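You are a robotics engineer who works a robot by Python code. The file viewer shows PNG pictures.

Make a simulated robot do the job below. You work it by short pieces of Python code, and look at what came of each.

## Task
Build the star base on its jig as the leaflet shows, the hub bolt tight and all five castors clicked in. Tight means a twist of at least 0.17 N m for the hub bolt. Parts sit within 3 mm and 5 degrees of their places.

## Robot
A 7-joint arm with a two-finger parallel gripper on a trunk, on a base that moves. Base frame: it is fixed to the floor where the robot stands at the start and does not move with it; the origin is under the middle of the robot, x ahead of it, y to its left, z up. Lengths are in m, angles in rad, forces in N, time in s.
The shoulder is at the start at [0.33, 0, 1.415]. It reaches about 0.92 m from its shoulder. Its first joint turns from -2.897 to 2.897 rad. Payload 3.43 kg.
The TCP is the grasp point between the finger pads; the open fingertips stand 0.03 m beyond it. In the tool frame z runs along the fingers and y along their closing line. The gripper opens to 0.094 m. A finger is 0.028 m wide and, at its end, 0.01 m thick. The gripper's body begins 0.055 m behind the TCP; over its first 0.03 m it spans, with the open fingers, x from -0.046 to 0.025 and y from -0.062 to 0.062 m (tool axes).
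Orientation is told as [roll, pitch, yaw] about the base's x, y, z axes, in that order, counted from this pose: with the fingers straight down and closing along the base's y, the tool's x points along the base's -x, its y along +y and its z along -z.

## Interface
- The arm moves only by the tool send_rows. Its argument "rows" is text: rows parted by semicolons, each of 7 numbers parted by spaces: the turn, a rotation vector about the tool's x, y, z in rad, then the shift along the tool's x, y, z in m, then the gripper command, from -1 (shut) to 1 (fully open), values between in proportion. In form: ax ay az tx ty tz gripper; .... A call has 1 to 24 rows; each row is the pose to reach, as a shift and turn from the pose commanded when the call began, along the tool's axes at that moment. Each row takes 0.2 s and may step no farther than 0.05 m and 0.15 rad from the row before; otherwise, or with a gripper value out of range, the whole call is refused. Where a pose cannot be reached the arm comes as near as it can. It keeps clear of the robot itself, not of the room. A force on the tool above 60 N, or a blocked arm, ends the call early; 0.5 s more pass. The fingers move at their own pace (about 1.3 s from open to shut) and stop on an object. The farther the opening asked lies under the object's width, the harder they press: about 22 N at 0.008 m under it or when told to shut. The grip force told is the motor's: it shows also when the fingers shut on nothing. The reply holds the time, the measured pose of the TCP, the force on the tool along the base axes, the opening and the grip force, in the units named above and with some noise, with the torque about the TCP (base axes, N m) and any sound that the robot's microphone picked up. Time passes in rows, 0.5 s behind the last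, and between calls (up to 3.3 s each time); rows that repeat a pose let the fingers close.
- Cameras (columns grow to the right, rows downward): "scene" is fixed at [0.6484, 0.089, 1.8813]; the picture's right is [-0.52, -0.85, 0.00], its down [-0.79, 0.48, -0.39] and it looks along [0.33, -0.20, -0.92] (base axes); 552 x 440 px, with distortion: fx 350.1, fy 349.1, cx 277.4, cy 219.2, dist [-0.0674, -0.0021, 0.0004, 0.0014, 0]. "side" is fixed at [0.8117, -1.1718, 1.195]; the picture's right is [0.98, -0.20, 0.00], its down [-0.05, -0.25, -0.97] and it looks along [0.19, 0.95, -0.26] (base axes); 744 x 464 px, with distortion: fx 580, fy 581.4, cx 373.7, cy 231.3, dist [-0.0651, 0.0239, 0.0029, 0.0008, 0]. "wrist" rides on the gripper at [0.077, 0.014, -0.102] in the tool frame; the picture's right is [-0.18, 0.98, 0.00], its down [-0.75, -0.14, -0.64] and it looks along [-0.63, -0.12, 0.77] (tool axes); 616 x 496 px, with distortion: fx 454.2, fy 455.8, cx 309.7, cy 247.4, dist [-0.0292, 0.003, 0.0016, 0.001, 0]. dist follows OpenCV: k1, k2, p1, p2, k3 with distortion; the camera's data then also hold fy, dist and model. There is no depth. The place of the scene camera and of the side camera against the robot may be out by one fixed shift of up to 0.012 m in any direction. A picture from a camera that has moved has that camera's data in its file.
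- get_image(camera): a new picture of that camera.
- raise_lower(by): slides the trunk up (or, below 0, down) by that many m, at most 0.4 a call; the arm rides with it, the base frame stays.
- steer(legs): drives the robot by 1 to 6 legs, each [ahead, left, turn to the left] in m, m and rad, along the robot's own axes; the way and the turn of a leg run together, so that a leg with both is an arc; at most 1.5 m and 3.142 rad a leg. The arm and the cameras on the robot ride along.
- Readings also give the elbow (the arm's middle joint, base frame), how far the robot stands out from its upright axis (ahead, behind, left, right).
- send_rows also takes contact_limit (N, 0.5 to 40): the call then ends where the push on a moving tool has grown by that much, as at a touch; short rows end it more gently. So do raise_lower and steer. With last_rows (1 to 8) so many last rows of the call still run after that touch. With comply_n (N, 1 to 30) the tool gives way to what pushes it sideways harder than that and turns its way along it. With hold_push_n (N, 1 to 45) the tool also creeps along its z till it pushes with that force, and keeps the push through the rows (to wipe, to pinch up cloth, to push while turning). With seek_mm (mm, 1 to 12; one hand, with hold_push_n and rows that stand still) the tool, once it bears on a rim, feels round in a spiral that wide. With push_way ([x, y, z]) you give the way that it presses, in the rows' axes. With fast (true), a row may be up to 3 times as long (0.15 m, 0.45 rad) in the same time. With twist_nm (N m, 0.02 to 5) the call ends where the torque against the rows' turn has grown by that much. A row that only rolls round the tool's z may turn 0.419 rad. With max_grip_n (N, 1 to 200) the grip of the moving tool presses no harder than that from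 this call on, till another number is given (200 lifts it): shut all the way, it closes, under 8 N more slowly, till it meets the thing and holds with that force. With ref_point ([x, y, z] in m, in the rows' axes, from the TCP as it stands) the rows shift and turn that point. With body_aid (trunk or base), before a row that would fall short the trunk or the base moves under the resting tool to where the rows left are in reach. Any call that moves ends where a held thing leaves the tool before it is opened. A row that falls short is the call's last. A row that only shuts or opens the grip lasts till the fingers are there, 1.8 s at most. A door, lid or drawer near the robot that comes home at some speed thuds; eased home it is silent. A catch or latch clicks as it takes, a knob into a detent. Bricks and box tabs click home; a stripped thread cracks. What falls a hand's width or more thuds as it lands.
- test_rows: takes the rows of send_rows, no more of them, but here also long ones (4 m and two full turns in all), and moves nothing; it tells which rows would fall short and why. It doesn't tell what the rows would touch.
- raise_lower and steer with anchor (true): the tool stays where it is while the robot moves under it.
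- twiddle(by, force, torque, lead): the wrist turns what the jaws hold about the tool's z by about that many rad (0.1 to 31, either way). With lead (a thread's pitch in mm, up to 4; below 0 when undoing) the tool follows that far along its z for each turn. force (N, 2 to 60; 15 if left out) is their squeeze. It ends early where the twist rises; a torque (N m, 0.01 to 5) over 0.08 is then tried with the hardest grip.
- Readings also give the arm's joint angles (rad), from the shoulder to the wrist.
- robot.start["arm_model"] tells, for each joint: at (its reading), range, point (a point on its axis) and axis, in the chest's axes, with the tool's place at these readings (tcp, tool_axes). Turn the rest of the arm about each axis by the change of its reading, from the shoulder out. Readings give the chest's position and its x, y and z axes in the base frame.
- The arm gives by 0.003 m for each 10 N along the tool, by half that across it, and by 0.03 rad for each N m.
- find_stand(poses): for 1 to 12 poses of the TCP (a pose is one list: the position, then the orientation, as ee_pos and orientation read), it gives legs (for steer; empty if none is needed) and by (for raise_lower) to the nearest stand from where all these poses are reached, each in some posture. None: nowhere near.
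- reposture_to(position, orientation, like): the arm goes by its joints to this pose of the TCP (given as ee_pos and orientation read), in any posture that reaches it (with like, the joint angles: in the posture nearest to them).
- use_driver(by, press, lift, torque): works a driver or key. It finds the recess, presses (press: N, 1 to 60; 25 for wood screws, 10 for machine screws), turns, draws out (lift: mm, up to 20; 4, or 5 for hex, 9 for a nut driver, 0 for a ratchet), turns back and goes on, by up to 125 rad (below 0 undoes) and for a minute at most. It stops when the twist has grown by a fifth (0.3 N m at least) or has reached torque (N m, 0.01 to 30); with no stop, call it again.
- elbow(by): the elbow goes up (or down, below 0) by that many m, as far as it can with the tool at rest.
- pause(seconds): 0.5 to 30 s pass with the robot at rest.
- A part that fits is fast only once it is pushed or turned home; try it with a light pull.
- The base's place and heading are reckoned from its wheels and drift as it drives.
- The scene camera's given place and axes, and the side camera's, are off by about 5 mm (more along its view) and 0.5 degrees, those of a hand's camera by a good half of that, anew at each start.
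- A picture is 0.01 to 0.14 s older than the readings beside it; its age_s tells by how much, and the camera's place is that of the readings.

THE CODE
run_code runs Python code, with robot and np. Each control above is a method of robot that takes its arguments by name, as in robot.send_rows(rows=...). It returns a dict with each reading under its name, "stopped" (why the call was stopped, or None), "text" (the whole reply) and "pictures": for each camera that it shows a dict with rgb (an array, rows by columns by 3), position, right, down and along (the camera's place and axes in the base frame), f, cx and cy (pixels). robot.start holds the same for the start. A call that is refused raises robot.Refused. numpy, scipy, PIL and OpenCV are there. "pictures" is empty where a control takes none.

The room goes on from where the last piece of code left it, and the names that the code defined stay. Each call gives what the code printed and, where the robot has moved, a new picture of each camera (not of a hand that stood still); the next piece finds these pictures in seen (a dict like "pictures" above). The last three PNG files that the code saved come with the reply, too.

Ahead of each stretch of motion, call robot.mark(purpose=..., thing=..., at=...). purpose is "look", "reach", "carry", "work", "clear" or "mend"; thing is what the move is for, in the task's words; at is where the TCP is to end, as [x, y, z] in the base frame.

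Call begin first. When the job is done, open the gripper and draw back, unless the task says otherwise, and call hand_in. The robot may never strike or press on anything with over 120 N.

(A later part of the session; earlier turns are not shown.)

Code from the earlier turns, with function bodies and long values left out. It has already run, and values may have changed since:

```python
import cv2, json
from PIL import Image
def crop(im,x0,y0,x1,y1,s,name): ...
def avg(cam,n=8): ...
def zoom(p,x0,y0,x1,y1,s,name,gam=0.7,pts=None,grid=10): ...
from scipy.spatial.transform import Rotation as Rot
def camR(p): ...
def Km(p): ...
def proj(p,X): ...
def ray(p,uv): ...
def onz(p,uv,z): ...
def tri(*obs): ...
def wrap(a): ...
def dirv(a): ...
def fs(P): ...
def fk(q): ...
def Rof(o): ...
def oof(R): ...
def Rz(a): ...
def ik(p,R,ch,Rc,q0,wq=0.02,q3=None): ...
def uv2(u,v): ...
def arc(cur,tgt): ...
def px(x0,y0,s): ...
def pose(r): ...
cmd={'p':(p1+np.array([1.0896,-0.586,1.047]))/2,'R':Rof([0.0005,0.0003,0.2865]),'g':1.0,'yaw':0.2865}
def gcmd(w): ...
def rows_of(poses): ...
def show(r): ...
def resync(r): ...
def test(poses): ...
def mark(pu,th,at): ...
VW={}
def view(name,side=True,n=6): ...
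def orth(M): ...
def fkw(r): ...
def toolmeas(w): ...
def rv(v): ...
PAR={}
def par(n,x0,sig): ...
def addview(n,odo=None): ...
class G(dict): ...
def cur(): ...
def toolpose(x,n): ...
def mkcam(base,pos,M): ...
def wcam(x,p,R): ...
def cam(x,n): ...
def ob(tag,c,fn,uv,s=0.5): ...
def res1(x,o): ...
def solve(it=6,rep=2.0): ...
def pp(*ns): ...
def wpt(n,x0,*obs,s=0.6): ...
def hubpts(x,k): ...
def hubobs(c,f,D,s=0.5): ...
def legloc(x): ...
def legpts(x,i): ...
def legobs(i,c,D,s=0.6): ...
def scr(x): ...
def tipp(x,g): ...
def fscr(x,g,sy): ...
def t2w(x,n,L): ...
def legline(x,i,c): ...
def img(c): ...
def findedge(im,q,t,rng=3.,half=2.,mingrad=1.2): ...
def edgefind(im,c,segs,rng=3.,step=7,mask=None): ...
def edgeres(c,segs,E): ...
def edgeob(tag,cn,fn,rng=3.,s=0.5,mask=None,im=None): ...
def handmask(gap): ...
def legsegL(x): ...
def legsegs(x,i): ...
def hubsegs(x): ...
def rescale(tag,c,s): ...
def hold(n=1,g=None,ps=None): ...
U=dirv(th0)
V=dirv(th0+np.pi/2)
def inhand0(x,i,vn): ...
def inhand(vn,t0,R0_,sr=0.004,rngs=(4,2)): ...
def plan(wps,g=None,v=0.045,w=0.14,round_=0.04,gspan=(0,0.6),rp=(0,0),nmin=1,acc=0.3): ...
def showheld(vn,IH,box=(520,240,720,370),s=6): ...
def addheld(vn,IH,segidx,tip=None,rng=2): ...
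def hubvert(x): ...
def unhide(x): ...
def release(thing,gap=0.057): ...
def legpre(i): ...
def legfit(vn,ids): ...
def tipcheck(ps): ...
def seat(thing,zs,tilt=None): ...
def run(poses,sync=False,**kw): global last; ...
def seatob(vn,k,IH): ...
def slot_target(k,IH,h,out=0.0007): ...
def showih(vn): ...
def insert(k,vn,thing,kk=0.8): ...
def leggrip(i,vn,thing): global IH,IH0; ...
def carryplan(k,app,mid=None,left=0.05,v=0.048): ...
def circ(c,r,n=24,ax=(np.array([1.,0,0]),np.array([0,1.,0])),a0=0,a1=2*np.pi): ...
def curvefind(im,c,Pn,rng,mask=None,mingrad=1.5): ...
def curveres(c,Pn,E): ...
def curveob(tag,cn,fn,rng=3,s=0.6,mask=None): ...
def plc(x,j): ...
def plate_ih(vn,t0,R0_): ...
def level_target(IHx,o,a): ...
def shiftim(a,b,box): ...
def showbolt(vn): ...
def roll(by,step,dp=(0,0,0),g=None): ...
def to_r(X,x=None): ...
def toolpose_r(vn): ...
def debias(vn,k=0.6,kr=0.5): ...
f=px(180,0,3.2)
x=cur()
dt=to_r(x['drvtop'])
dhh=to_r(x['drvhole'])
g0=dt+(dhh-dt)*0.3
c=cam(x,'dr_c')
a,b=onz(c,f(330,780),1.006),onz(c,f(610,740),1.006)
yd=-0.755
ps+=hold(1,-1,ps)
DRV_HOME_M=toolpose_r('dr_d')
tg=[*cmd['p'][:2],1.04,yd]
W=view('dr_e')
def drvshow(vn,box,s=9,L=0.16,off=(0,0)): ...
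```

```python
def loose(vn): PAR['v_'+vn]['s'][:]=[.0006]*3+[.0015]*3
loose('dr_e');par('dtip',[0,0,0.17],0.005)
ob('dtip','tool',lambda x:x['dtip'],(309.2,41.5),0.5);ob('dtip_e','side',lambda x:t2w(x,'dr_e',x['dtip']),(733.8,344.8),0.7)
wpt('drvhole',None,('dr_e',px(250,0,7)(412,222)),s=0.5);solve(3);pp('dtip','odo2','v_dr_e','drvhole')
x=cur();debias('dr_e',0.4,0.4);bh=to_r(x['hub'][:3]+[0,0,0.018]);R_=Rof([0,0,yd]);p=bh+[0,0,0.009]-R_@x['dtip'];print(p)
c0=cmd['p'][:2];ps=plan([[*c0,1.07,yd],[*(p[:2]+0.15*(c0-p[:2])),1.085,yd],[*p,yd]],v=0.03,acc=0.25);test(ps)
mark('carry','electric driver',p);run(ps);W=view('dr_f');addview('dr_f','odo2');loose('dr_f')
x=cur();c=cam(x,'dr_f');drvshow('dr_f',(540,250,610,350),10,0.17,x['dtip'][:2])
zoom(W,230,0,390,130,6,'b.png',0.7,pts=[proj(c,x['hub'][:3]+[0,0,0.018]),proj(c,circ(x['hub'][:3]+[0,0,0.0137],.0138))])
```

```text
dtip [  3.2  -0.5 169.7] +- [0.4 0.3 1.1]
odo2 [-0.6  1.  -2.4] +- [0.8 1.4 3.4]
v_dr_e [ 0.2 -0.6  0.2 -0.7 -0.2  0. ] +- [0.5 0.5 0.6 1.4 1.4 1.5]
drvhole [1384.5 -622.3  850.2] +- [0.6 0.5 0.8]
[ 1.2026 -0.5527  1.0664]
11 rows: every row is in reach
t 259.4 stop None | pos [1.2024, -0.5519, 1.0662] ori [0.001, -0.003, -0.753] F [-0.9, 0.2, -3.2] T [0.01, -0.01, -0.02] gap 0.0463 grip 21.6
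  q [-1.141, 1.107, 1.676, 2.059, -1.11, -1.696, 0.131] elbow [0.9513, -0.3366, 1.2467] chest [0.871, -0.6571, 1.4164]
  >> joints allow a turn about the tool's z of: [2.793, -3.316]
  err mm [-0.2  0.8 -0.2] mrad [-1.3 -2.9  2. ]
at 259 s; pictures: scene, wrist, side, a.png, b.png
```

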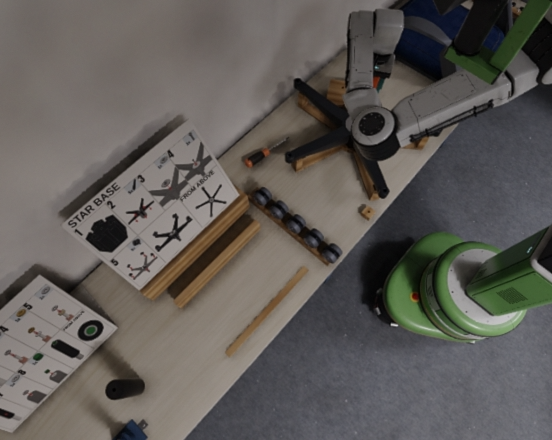

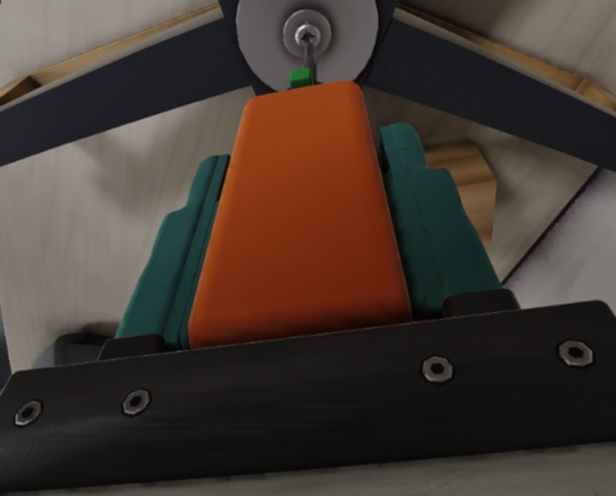

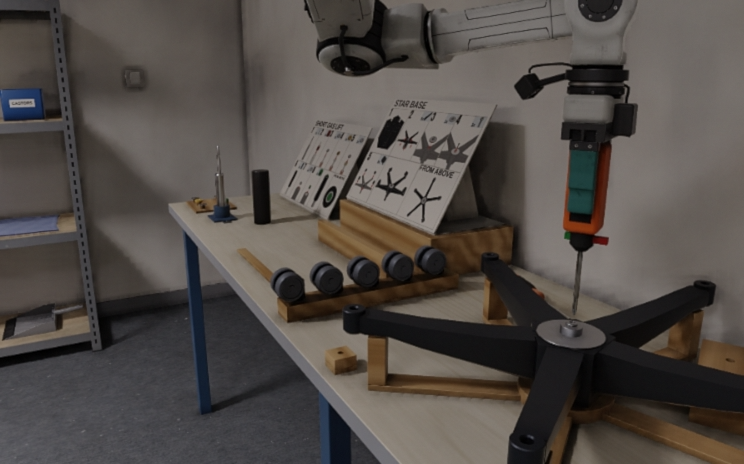

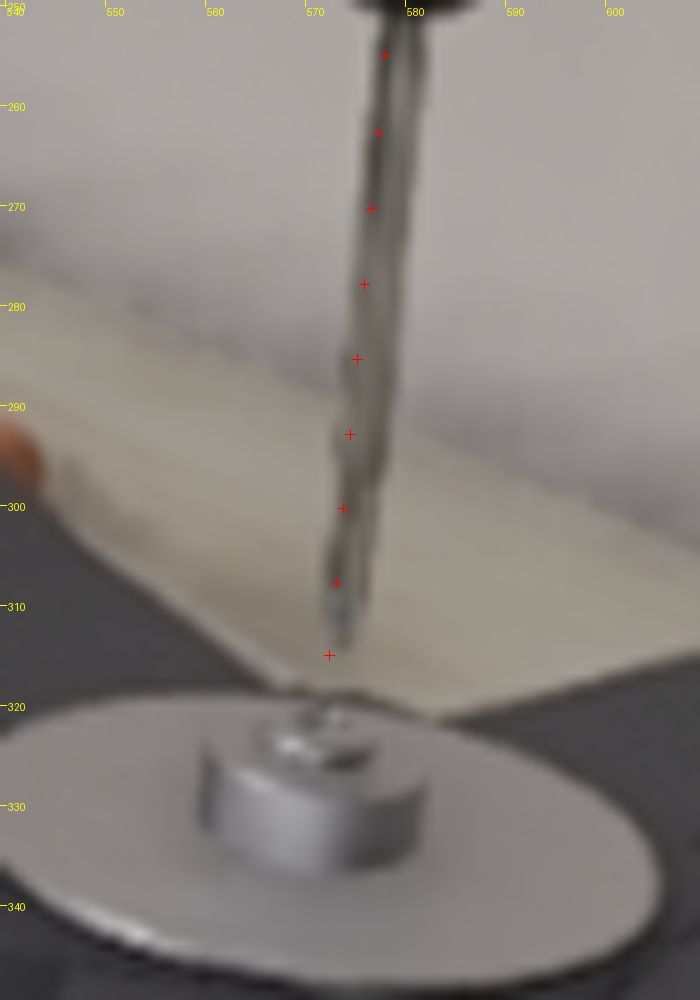

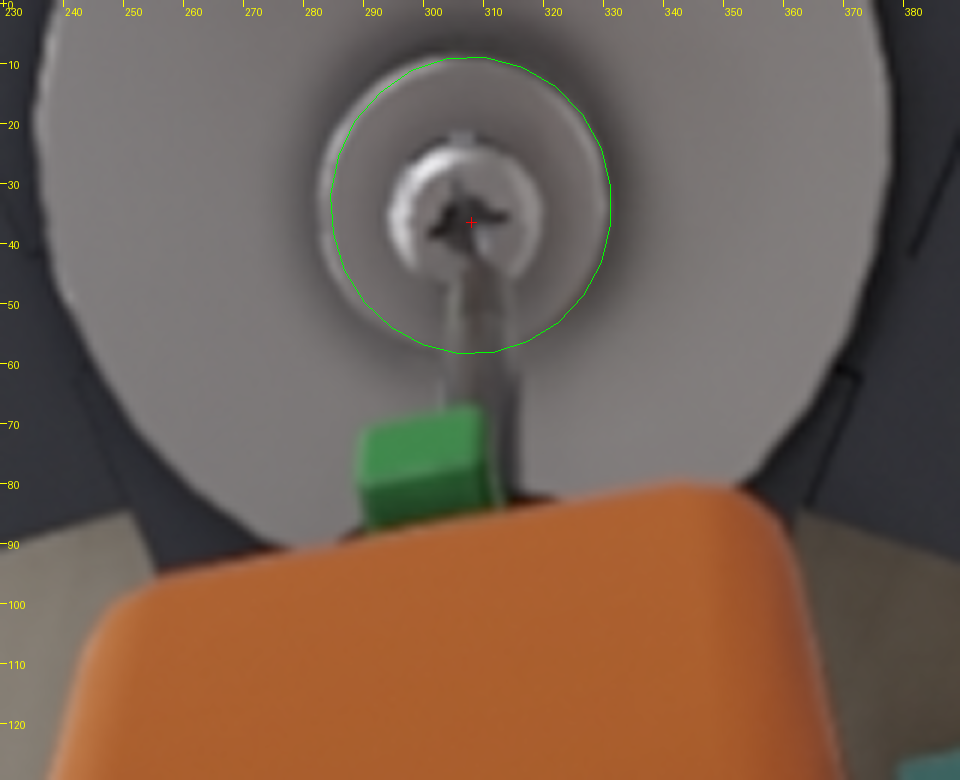

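```python
zoom(W['side'],550,130,625,260,8,'a.png',0.6)
wpt('bolth',x['hub'][:3]+[0,0,0.018],('dr_f',px(230,0,6)(466,220)),('side',(571.3,321.6)),('bo_g',px(240,100,7)(487,545)),('bo_l',px(240,100,7)(494,573)),s=0.6)
ob('bolthub',None,lambda x:x['bolth'][:2]-x['hub'][:2],np.zeros(2),0.0003)
ob('dtip_f','side',lambda x:t2w(x,'dr_f',x['dtip']),(573.6,314.6),0.5)
solve(3);pp('dtip','odo2','v_dr_f','bolth');x=cur();print((t2w(x,'dr_f',x['dtip'])-x['bolth'])*1e3)
```

```text
dtip [  3.1  -0.4 169.6] +- [0.3 0.3 0.7]
odo2 [-0.2  1.1 -2.9] +- [0.6 1.  2.8]
v_dr_f [ 0.3 -0.   0.1 -0.  -0.4 -0. ] +- [0.5 0.5 0.5 1.5 1.4 1.5]
bolth [1199.3 -550.4  887.6] +- [0.2 0.2 0.5]
[1.3467 0.2997 9.1588]
at 259 s; pictures: a.png
```

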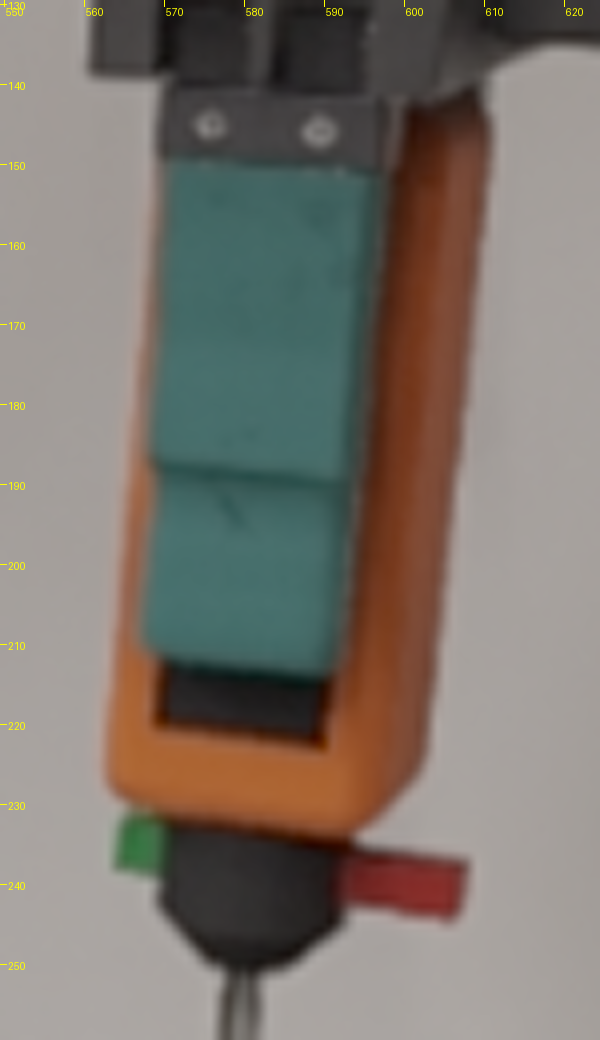

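```python
pt=cmd['p']+[-0.0013,-0.0003,-0.004];mark('work','hub bolt with the electric driver',pt)
run(plan([[*pt,yd]],v=0.003,acc=0.7,rp=None));W=view('dr_g');addview('dr_g','odo2');loose('dr_g')
last=robot.use_driver(by=6.0,press=11,lift=4,torque=0.35);print(last['text']);print(last['stopped'])
W=view('dr_h');addview('dr_h','odo2');loose('dr_h')
drvshow('dr_h',(540,250,610,350),10,0.17,x['dtip'][:2]);zoom(VW['dr_g'],260,0,360,100,8,'b.png',0.7);zoom(W,260,0,360,100,8,'c.png',0.7)
```

```text
t 260.5 stop None | pos [1.2003, -0.5513, 1.0622] ori [0.001, -0.003, -0.753] F [0.8, -0.5, -2.5] T [0.0, 0.02, 0.0] gap 0.0463 grip 21.7
  q [-1.148, 1.101, 1.686, 2.058, -1.101, -1.689, 0.136] elbow [0.9499, -0.3382, 1.2448] chest [0.8709, -0.6571, 1.4164]
  >> joints allow a turn about the tool's z of: [2.793, -3.316]
  err mm [-1.   1.7 -0.2] mrad [-1.3 -2.9  2. ]
clock: 282.1
ee_pos: [1.2008, -0.55, 1.054]
orientation: [-0.016, -0.011, -0.713]
ft_force: [0.2, 0.4, -8.4]
torque: [0.06, -0.04, 0.11]
finger_gap: 0.0463
grasp_force: 21.6
joint angles: [-1.164, 1.079, 1.691, 2.039, -1.094, -1.681, 0.127]
elbow: [0.9416, -0.3352, 1.2362]
trunk travel left (down, up): [-0.611, -0.001]
robot x, y, heading: [0.5545, -0.7504, 0.29]
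stands out: [0.778, 0.45, 0.366, 0.321]
chest position: [0.871, -0.657, 1.4163]
chest axes: [[0.958, 0.2866, -0.0003], [-0.2866, 0.958, -0.0001], [0.0003, 0.0002, 1.0]]
heard: click, click
turned: 0.0
stopped: the twist has grown
the twist has grown
at 282 s; pictures: scene, wrist, side, a.png, b.png, c.png
```

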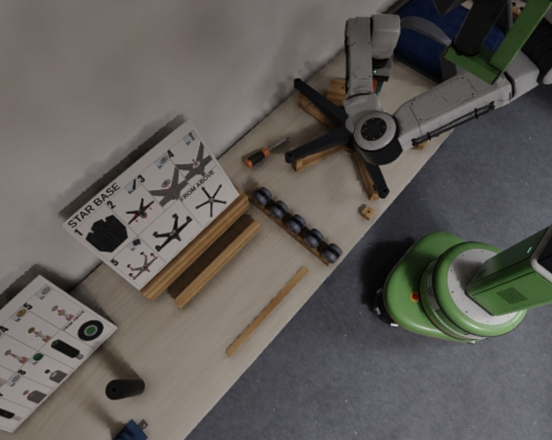

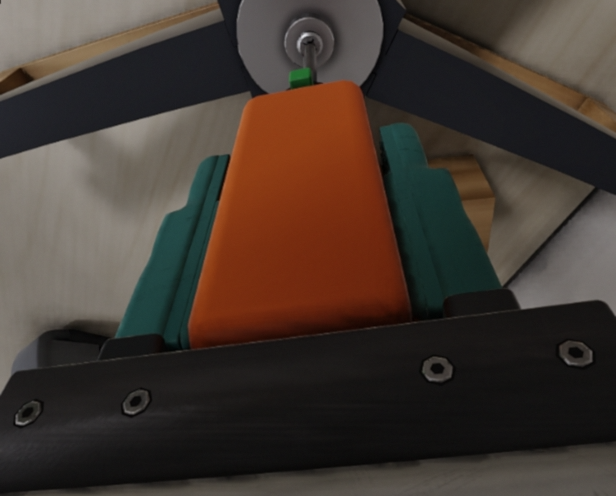

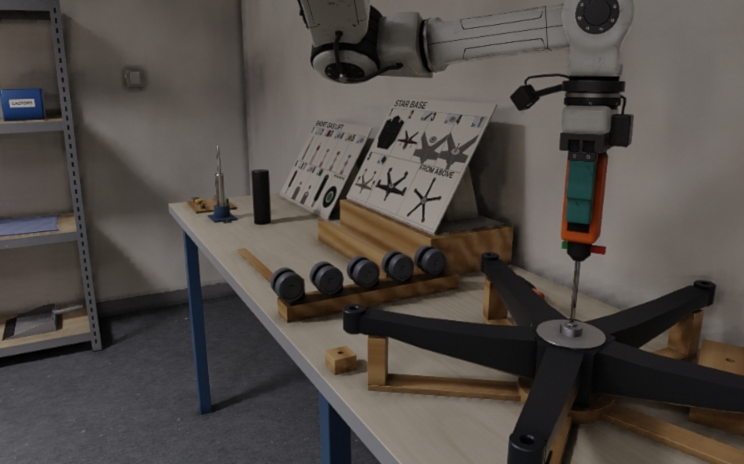

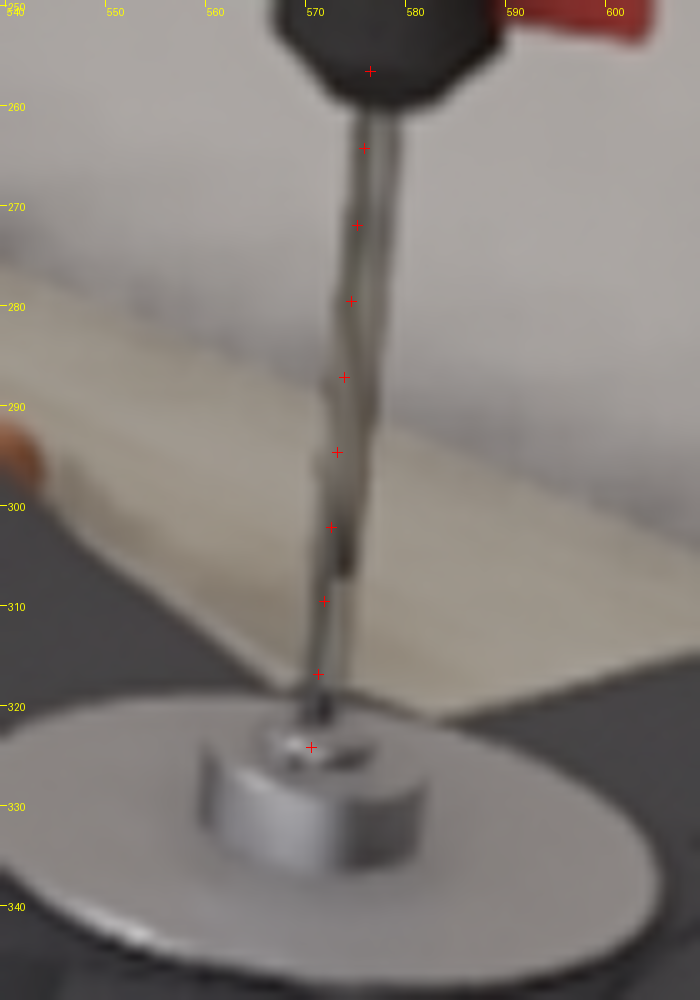

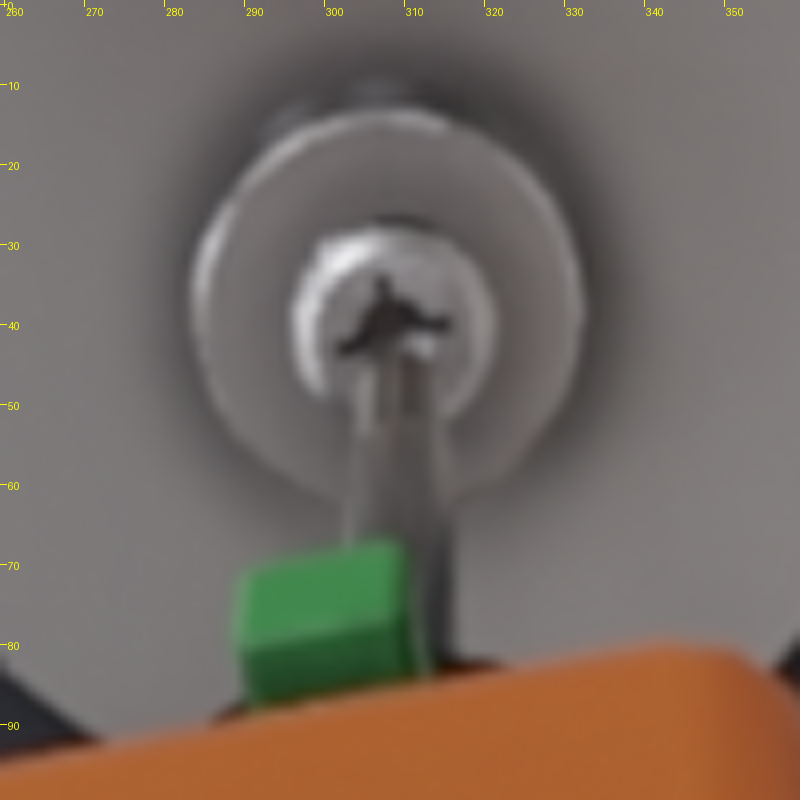

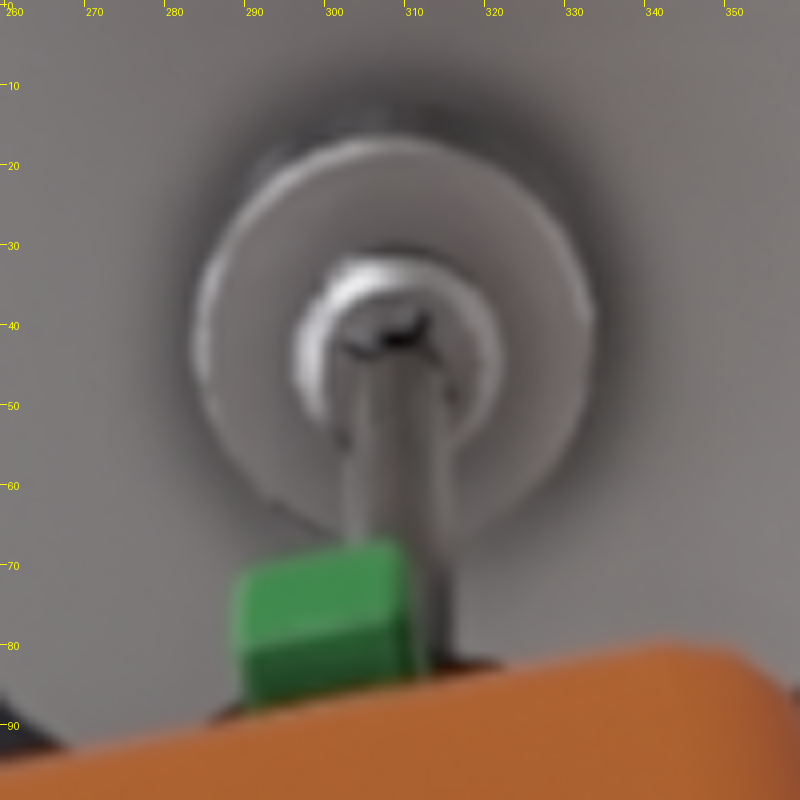

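```python
resync(last);debias('dr_h',1,1);cmd['p']=cmd['p']+[0,0,0.001];cmd['g']=-1
x=cur();dhh=to_r(x['drvhole']);Rh=DRV_HOME_M[1];tilt=Rot.from_matrix(Rh@Rof([0,0,yd]).T).as_rotvec()[:2];print(tilt)
p=dhh+[0,0,0.008]-Rh@x['dtip'];c0=cmd['p'][:2];print(p,DRV_HOME_M[0])
ps=plan([[*c0,1.085,yd],[*(c0+0.8*(p[:2]-c0)),1.08,yd],[*p[:2],1.06,yd],[*p,yd]],v=0.03,acc=0.2,rp=tilt,round_=0.02);test(ps)
mark('carry','electric driver',p);run(ps);W=view('dr_i');addview('dr_i','odo2');loose('dr_i')
x=cur();c=cam(x,'dr_i');drvshow('dr_i',(684,250,744,375),8,0.17,x['dtip'][:2]);zoom(W,250,0,370,130,7,'b.png',0.6,pts=[proj(c,x['drvhole']),(309.2,41.5)])
zoom(W['side'],530,300,615,360,11,'c.png',0.6)
```

```text
[-0.0009 -0.0022]
[ 1.3875 -0.624   1.0277] [ 1.3866 -0.6228  0.9553]
13 rows: every row is in reach
t 285.0 stop None | pos [1.3876, -0.6242, 1.0289] ori [-0.003, -0.003, -0.752] F [0.5, 0.3, -3.0] T [-0.01, -0.01, -0.04] gap 0.0463 grip 22.4
  q [-0.559, 1.1, 1.475, 1.391, -1.093, -1.573, 0.234] elbow [1.1166, -0.4323, 1.2513] chest [0.8711, -0.6571, 1.416]
  >> joints allow a turn about the tool's z of: [2.793, -3.665]
  err mm [ 0.1 -0.2  1.2] mrad [-3.3  2.   3. ]
at 285 s; pictures: scene, wrist, side, a.png, b.png, c.png
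```

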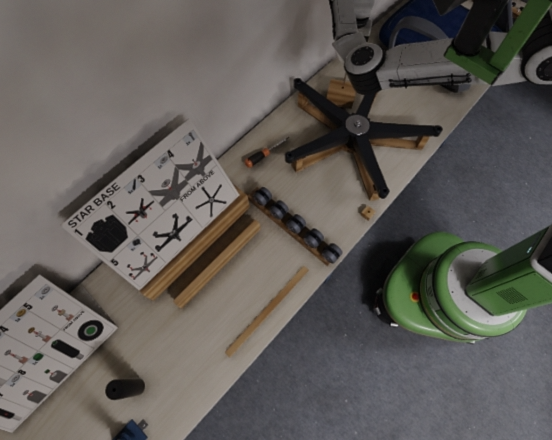

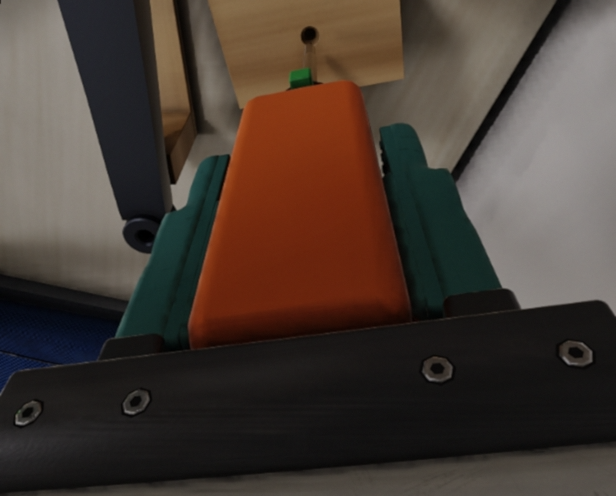

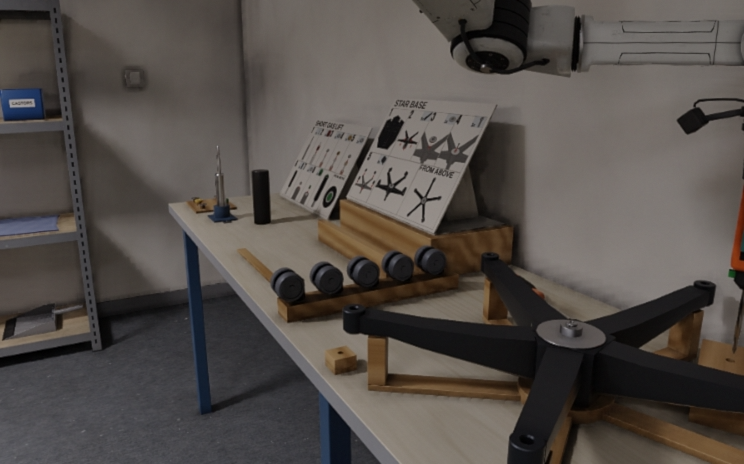

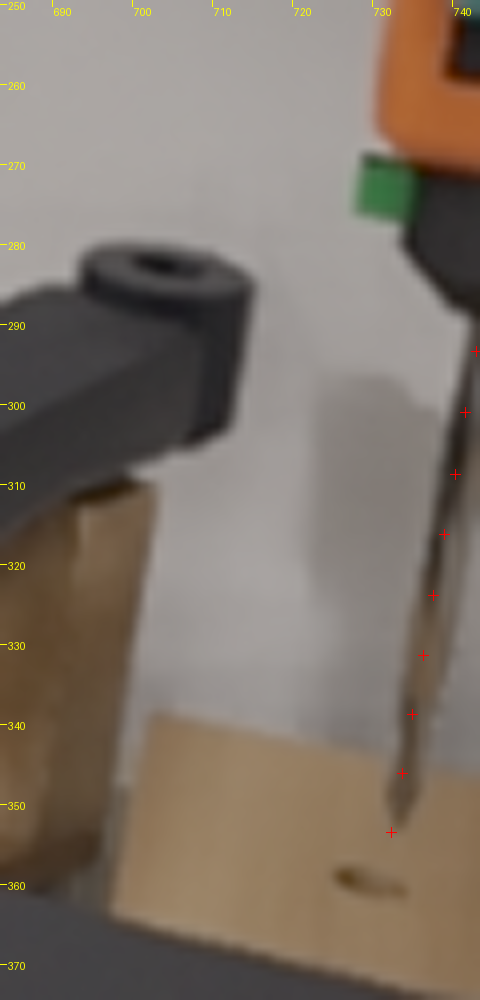

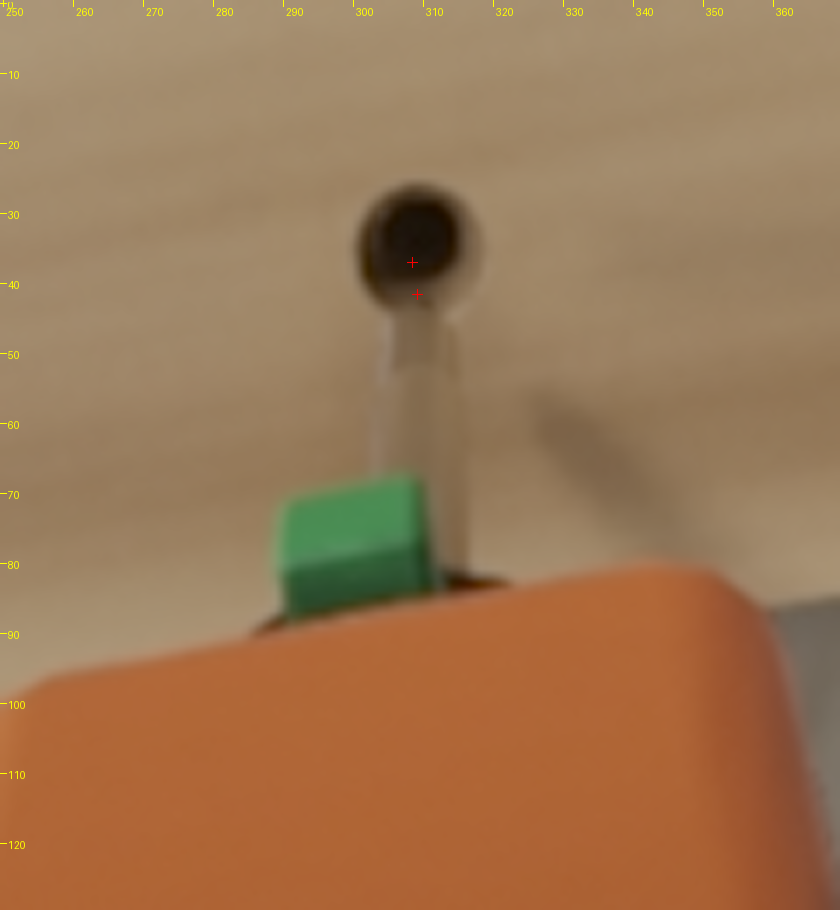

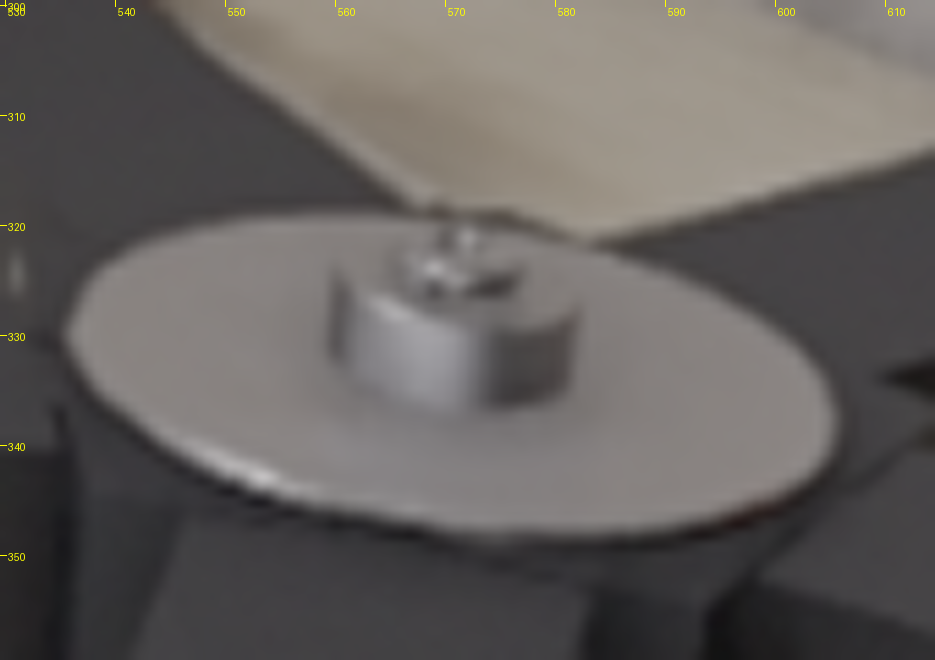

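```python
wpt('drvhole',None,('dr_i',px(250,0,7)(419,252)),s=0.5);ob('dtip_i','side',lambda x:t2w(x,'dr_i',x['dtip']),(733.2,353.2),0.7);solve(3)
x=cur();e=t2w(x,'dr_i',x['dtip'])-x['drvhole'];print(e*1e3)
pt=cmd['p']-e*[0.9,0.9,0];pe=pt[:2]-0.0008*dirv(yd)
ps=plan([[*pt[:2],1.022,yd],[*pe,0.958,yd]],v=0.005,acc=0.5,rp=None,round_=0);b=ps[-1];ps+=[(b[0]-[0,0,0.0012*i],*b[1:]) for i in range(1,7)]
mark('carry','electric driver',[*pe,0.955]);r=run(ps,contact_limit=5)
```

```text
[ 0.4429 -0.467   9.5753]
t 286.8 stop stopped in row 7: the force on the tool changed by as much as was asked; the commanded pose now lies on the row's line, as far along as the tool got | pos [1.3866, -0.6225, 1.0098] ori [-0.002, -0.001, -0.754] F [0.0, -0.1, -2.1] T [0.01, 0.01, 0.02] gap 0.0463 grip 21.5
  q [-0.559, 1.072, 1.485, 1.368, -1.066, -1.546, 0.25] elbow [1.1161, -0.4369, 1.2415] chest [0.871, -0.6571, 1.4159]
  >> joints allow a turn about the tool's z of: [2.793, -3.84]
  >> stopped in row 7: the force on the tool changed by as much as was asked; the commanded pose now lies on the row's line, as far along as the tool got
  err mm [-0.4  1.   0. ] mrad [-1.2  2.8  1. ]
at 287 s; pictures: scene, wrist, side
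```

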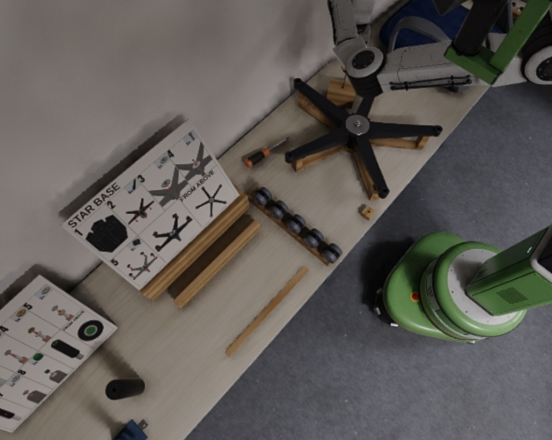

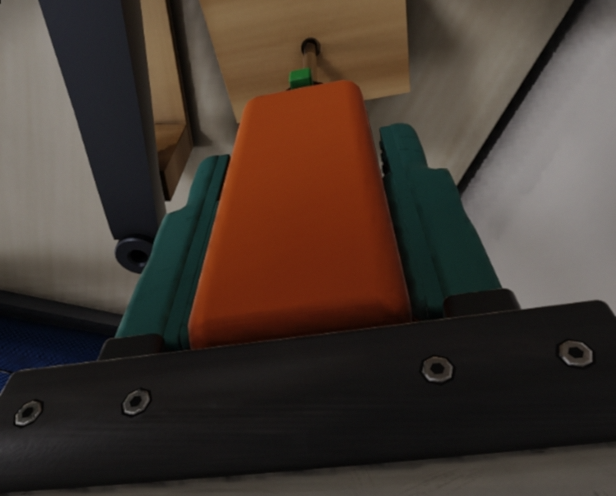

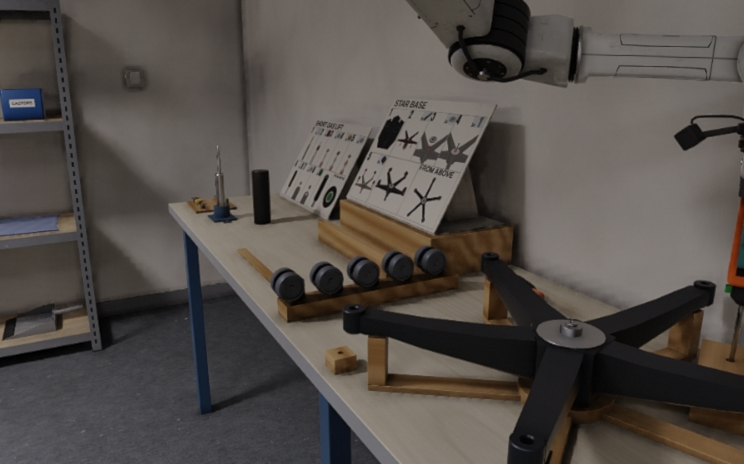

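```python
W=view('dr_j');addview('dr_j','odo2');loose('dr_j');x=cur();c=cam(x,'dr_j');ct=cam(x,'tool');p_,R_=toolpose(x,'dr_j');zz=p_[2]-x['drvhole'][2]
a=np.array([x['dtip'][0]-0.00015,x['dtip'][1],zz]);print(zz,proj(ct,a),shiftim(VW['dr_i'],W,(285,66,318,95)))
zoom(W,280,20,340,90,14,'b.png',0.6,pts=[proj(ct,circ(a,.0055)),proj(ct,a)]);zoom(W['side'],714,335,744,375,22,'a.png',0.6,pts=[proj(cam(x,'side'),x['drvhole'])])
```

```text
0.15977223524516715 [309.311   47.2299] (array([-0.1529,  0.0678]), 0.9731535370192292)
at 287 s; pictures: b.png, a.png
```

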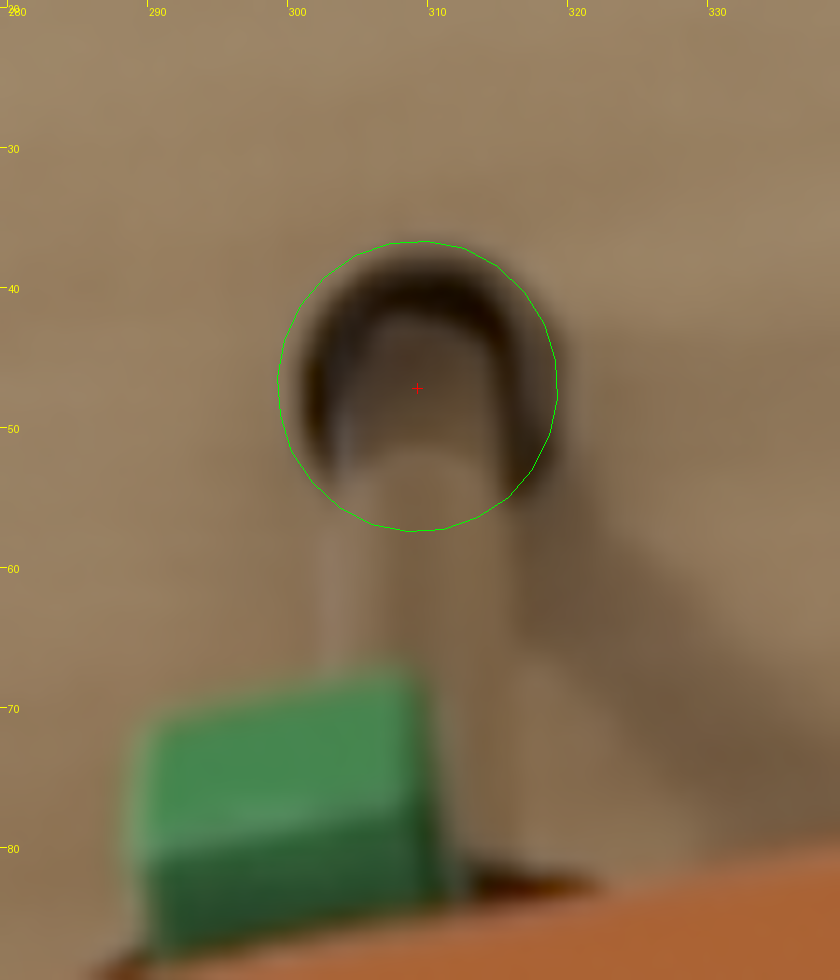

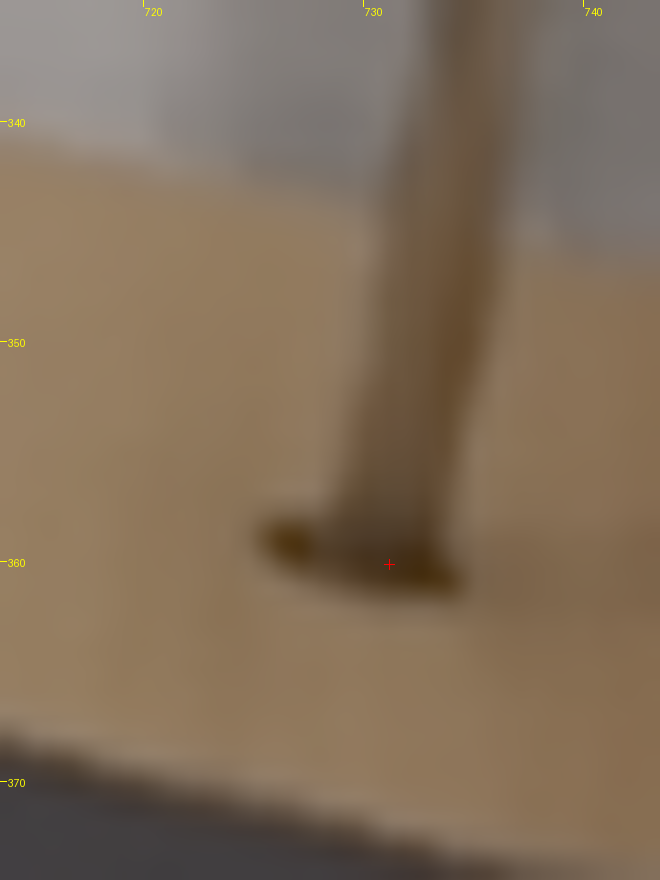

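```python
pt=cmd['p']+cmd['R']@np.array([0,0.0006,0]);pe=pt[:2]-0.0007*dirv(yd)
ps=plan([[*pt,yd],[*pt[:2],pt[2]-0.008,yd]],v=0.0018,acc=0.6,rp=None,round_=0);b=ps[-1]
ps+=[(np.array([*(pt[:2]+(pe-pt[:2])*t),b[0][2]+(0.958-b[0][2])*t]),*b[1:]) for t in np.linspace(0,1,11)[1:]];b=ps[-1];ps+=[(b[0]-[0,0,0.0012*i],*b[1:]) for i in range(1,8)]
print(len(ps));r=run(ps,contact_limit=7)
```

```text
23
t 291.9 stop stopped in row 23: the force on the tool changed by as much as was asked; the commanded pose now lies on the row's line, as far along as the tool got | pos [1.3866, -0.623, 0.9555] ori [-0.001, -0.004, -0.753] F [-0.4, 0.0, -2.9] T [0.03, 0.05, -0.01] gap 0.0463 grip 22.0
  q [-0.546, 0.997, 1.506, 1.274, -1.004, -1.457, 0.304] elbow [1.1039, -0.4507, 1.2152] chest [0.871, -0.6571, 1.4159]
  >> joints allow a turn about the tool's z of: [2.793, -3.665]
  >> stopped in row 23: the force on the tool changed by as much as was asked; the commanded pose now lies on the row's line, as far along as the tool got
  err mm [-0.3 -0.4  0. ] mrad [-2.5 -0.1  2. ]
at 292 s; pictures: scene, wrist, side
```

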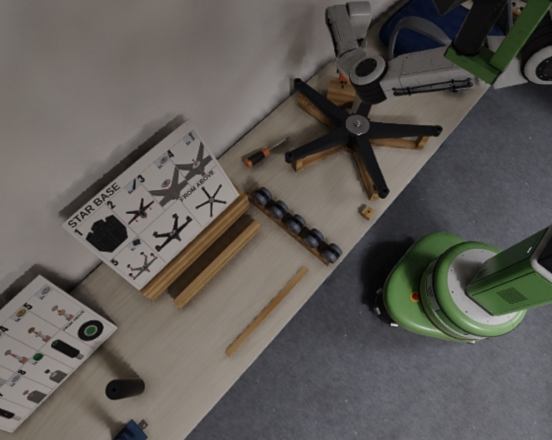

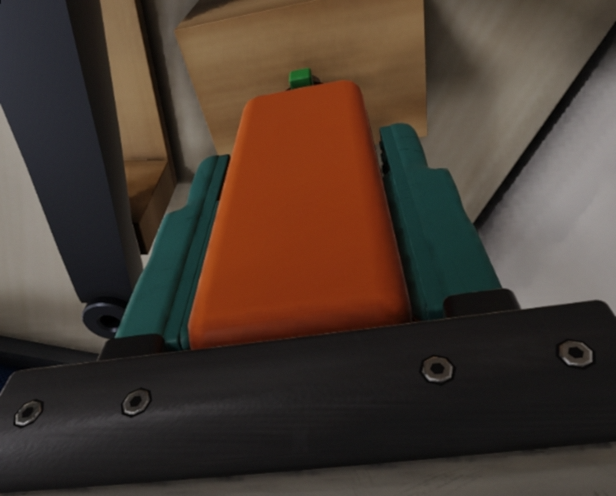

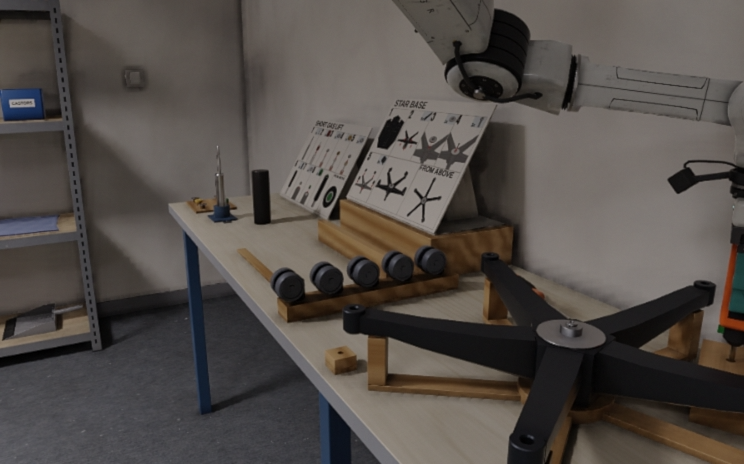

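```python
x=cur();SC=cam(x,'scene');SD=cam(x,'side')
LF=[tri((SC,a),(SD,b))[0] for a,b in[((61,225),(394,97)),((187,118),(496,104)),((238.5,195.5),(433.5,234)),((139.5,289),(347,199))]]
for X in LF: print(X,X[:2]@U,X[:2]@V)
f=px(262,238,6);caps=[f(178,299),f(415,258),f(640,218),f(848,182),f(1047,150)]
X,e=tri((cam(x,'leg6c'),px(0,60,3.5)(236,288)),(cam(x,'leg1c'),(38,309)),(cam(x,'leg1a'),px(20,0,5)(950,627)));print('cap2+',X,X[:2]@U,X[:2]@V,e)
for q in caps: Y=onz(SD,q,X[2]);print(Y,Y[:2]@U,Y[:2]@V)
def lfpt(a,b): return LF[3]+(LF[2]-LF[3])*a+((LF[0]-LF[3])+(LF[1]-LF[2]))/2*b
def rect(c,im,name,a0=0,a1=1,b0=0,b1=1,Wd=1200):
    Hd=int(Wd*(b1-b0)*0.304/((a1-a0)*0.43));A,B=np.meshgrid(np.linspace(a0,a1,Wd),np.linspace(b1,b0,Hd))
    Q=proj(c,lfpt(A.reshape(-1,1),B.reshape(-1,1))).reshape(Hd,Wd,2).astype(np.float32)
    o=cv2.remap((255*(im/255)**0.6).astype(np.float32),Q[...,0],Q[...,1],cv2.INTER_CUBIC);Image.fromarray(np.clip(o,0,255).astype(np.uint8)).save(name)
S2=avg('scene',16);D2=avg('side',16);rect(SC,S2['f32'],'a.png');rect(SD,D2['f32'],'b.png')
hm=handmask(.062);tiles=[]
for u,v,z,y in[(0.98,-0.46,1.06,0.3),(1.02,-0.48,1.07,0.3),(1.02,-0.48,1.07,0.7),(1.03,-0.52,1.10,0.3)]:
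    c=wcam(x,np.array([*uv2(u,v),z]),Rof([0,0,y]));im=np.dstack([255-hm.m*120]*3).copy()
    for a0,a1 in[(0.02,0.26),(0.26,0.62),(0.62,0.98)]:
        cv2.polylines(im,[proj(c,[lfpt(a0,0.03),lfpt(a1,0.03),lfpt(a1,0.45),lfpt(a0,0.45)]).astype(np.int32)],True,(255,0,0),2)
    tiles.append(im)
Image.fromarray(np.vstack([np.hstack(tiles[:2]),np.hstack(tiles[2:])])).save('c.png')
```

```text
[1.1788 0.3858 1.1366] 1.240208049721864 0.020224097907147236
[ 1.308  -0.0066  1.1348] 1.2476251368304223 -0.3928024362526683
[ 1.1631 -0.054   0.8718] 1.0952375594638333 -0.39532725956901027
[1.0414 0.3431 0.8697] 1.0962547261089872 0.020075042503836456
cap2+ [ 0.9179 -0.1687  0.8399] 0.8270930980661036 -0.4324360260863741 [array([-1.4,  0.8]), array([ 1.3, -0.7]), array([ 0.3, -0.2])]
[ 0.8596 -0.2283  0.8399] 0.7537690167470804 -0.4721647852605279
[ 0.9303 -0.2067  0.8399] 0.8276893143153812 -0.4723993643067866
[ 1.002  -0.1839  0.8399] 0.90288967193165 -0.47179513192791483
[ 1.0724 -0.1624  0.8399] 0.9765239598140281 -0.47206144122828975
[ 1.1434 -0.143   0.8399] 1.0500426259165299 -0.4744874173876995
at 292 s; pictures: a.png, b.png, c.png
```

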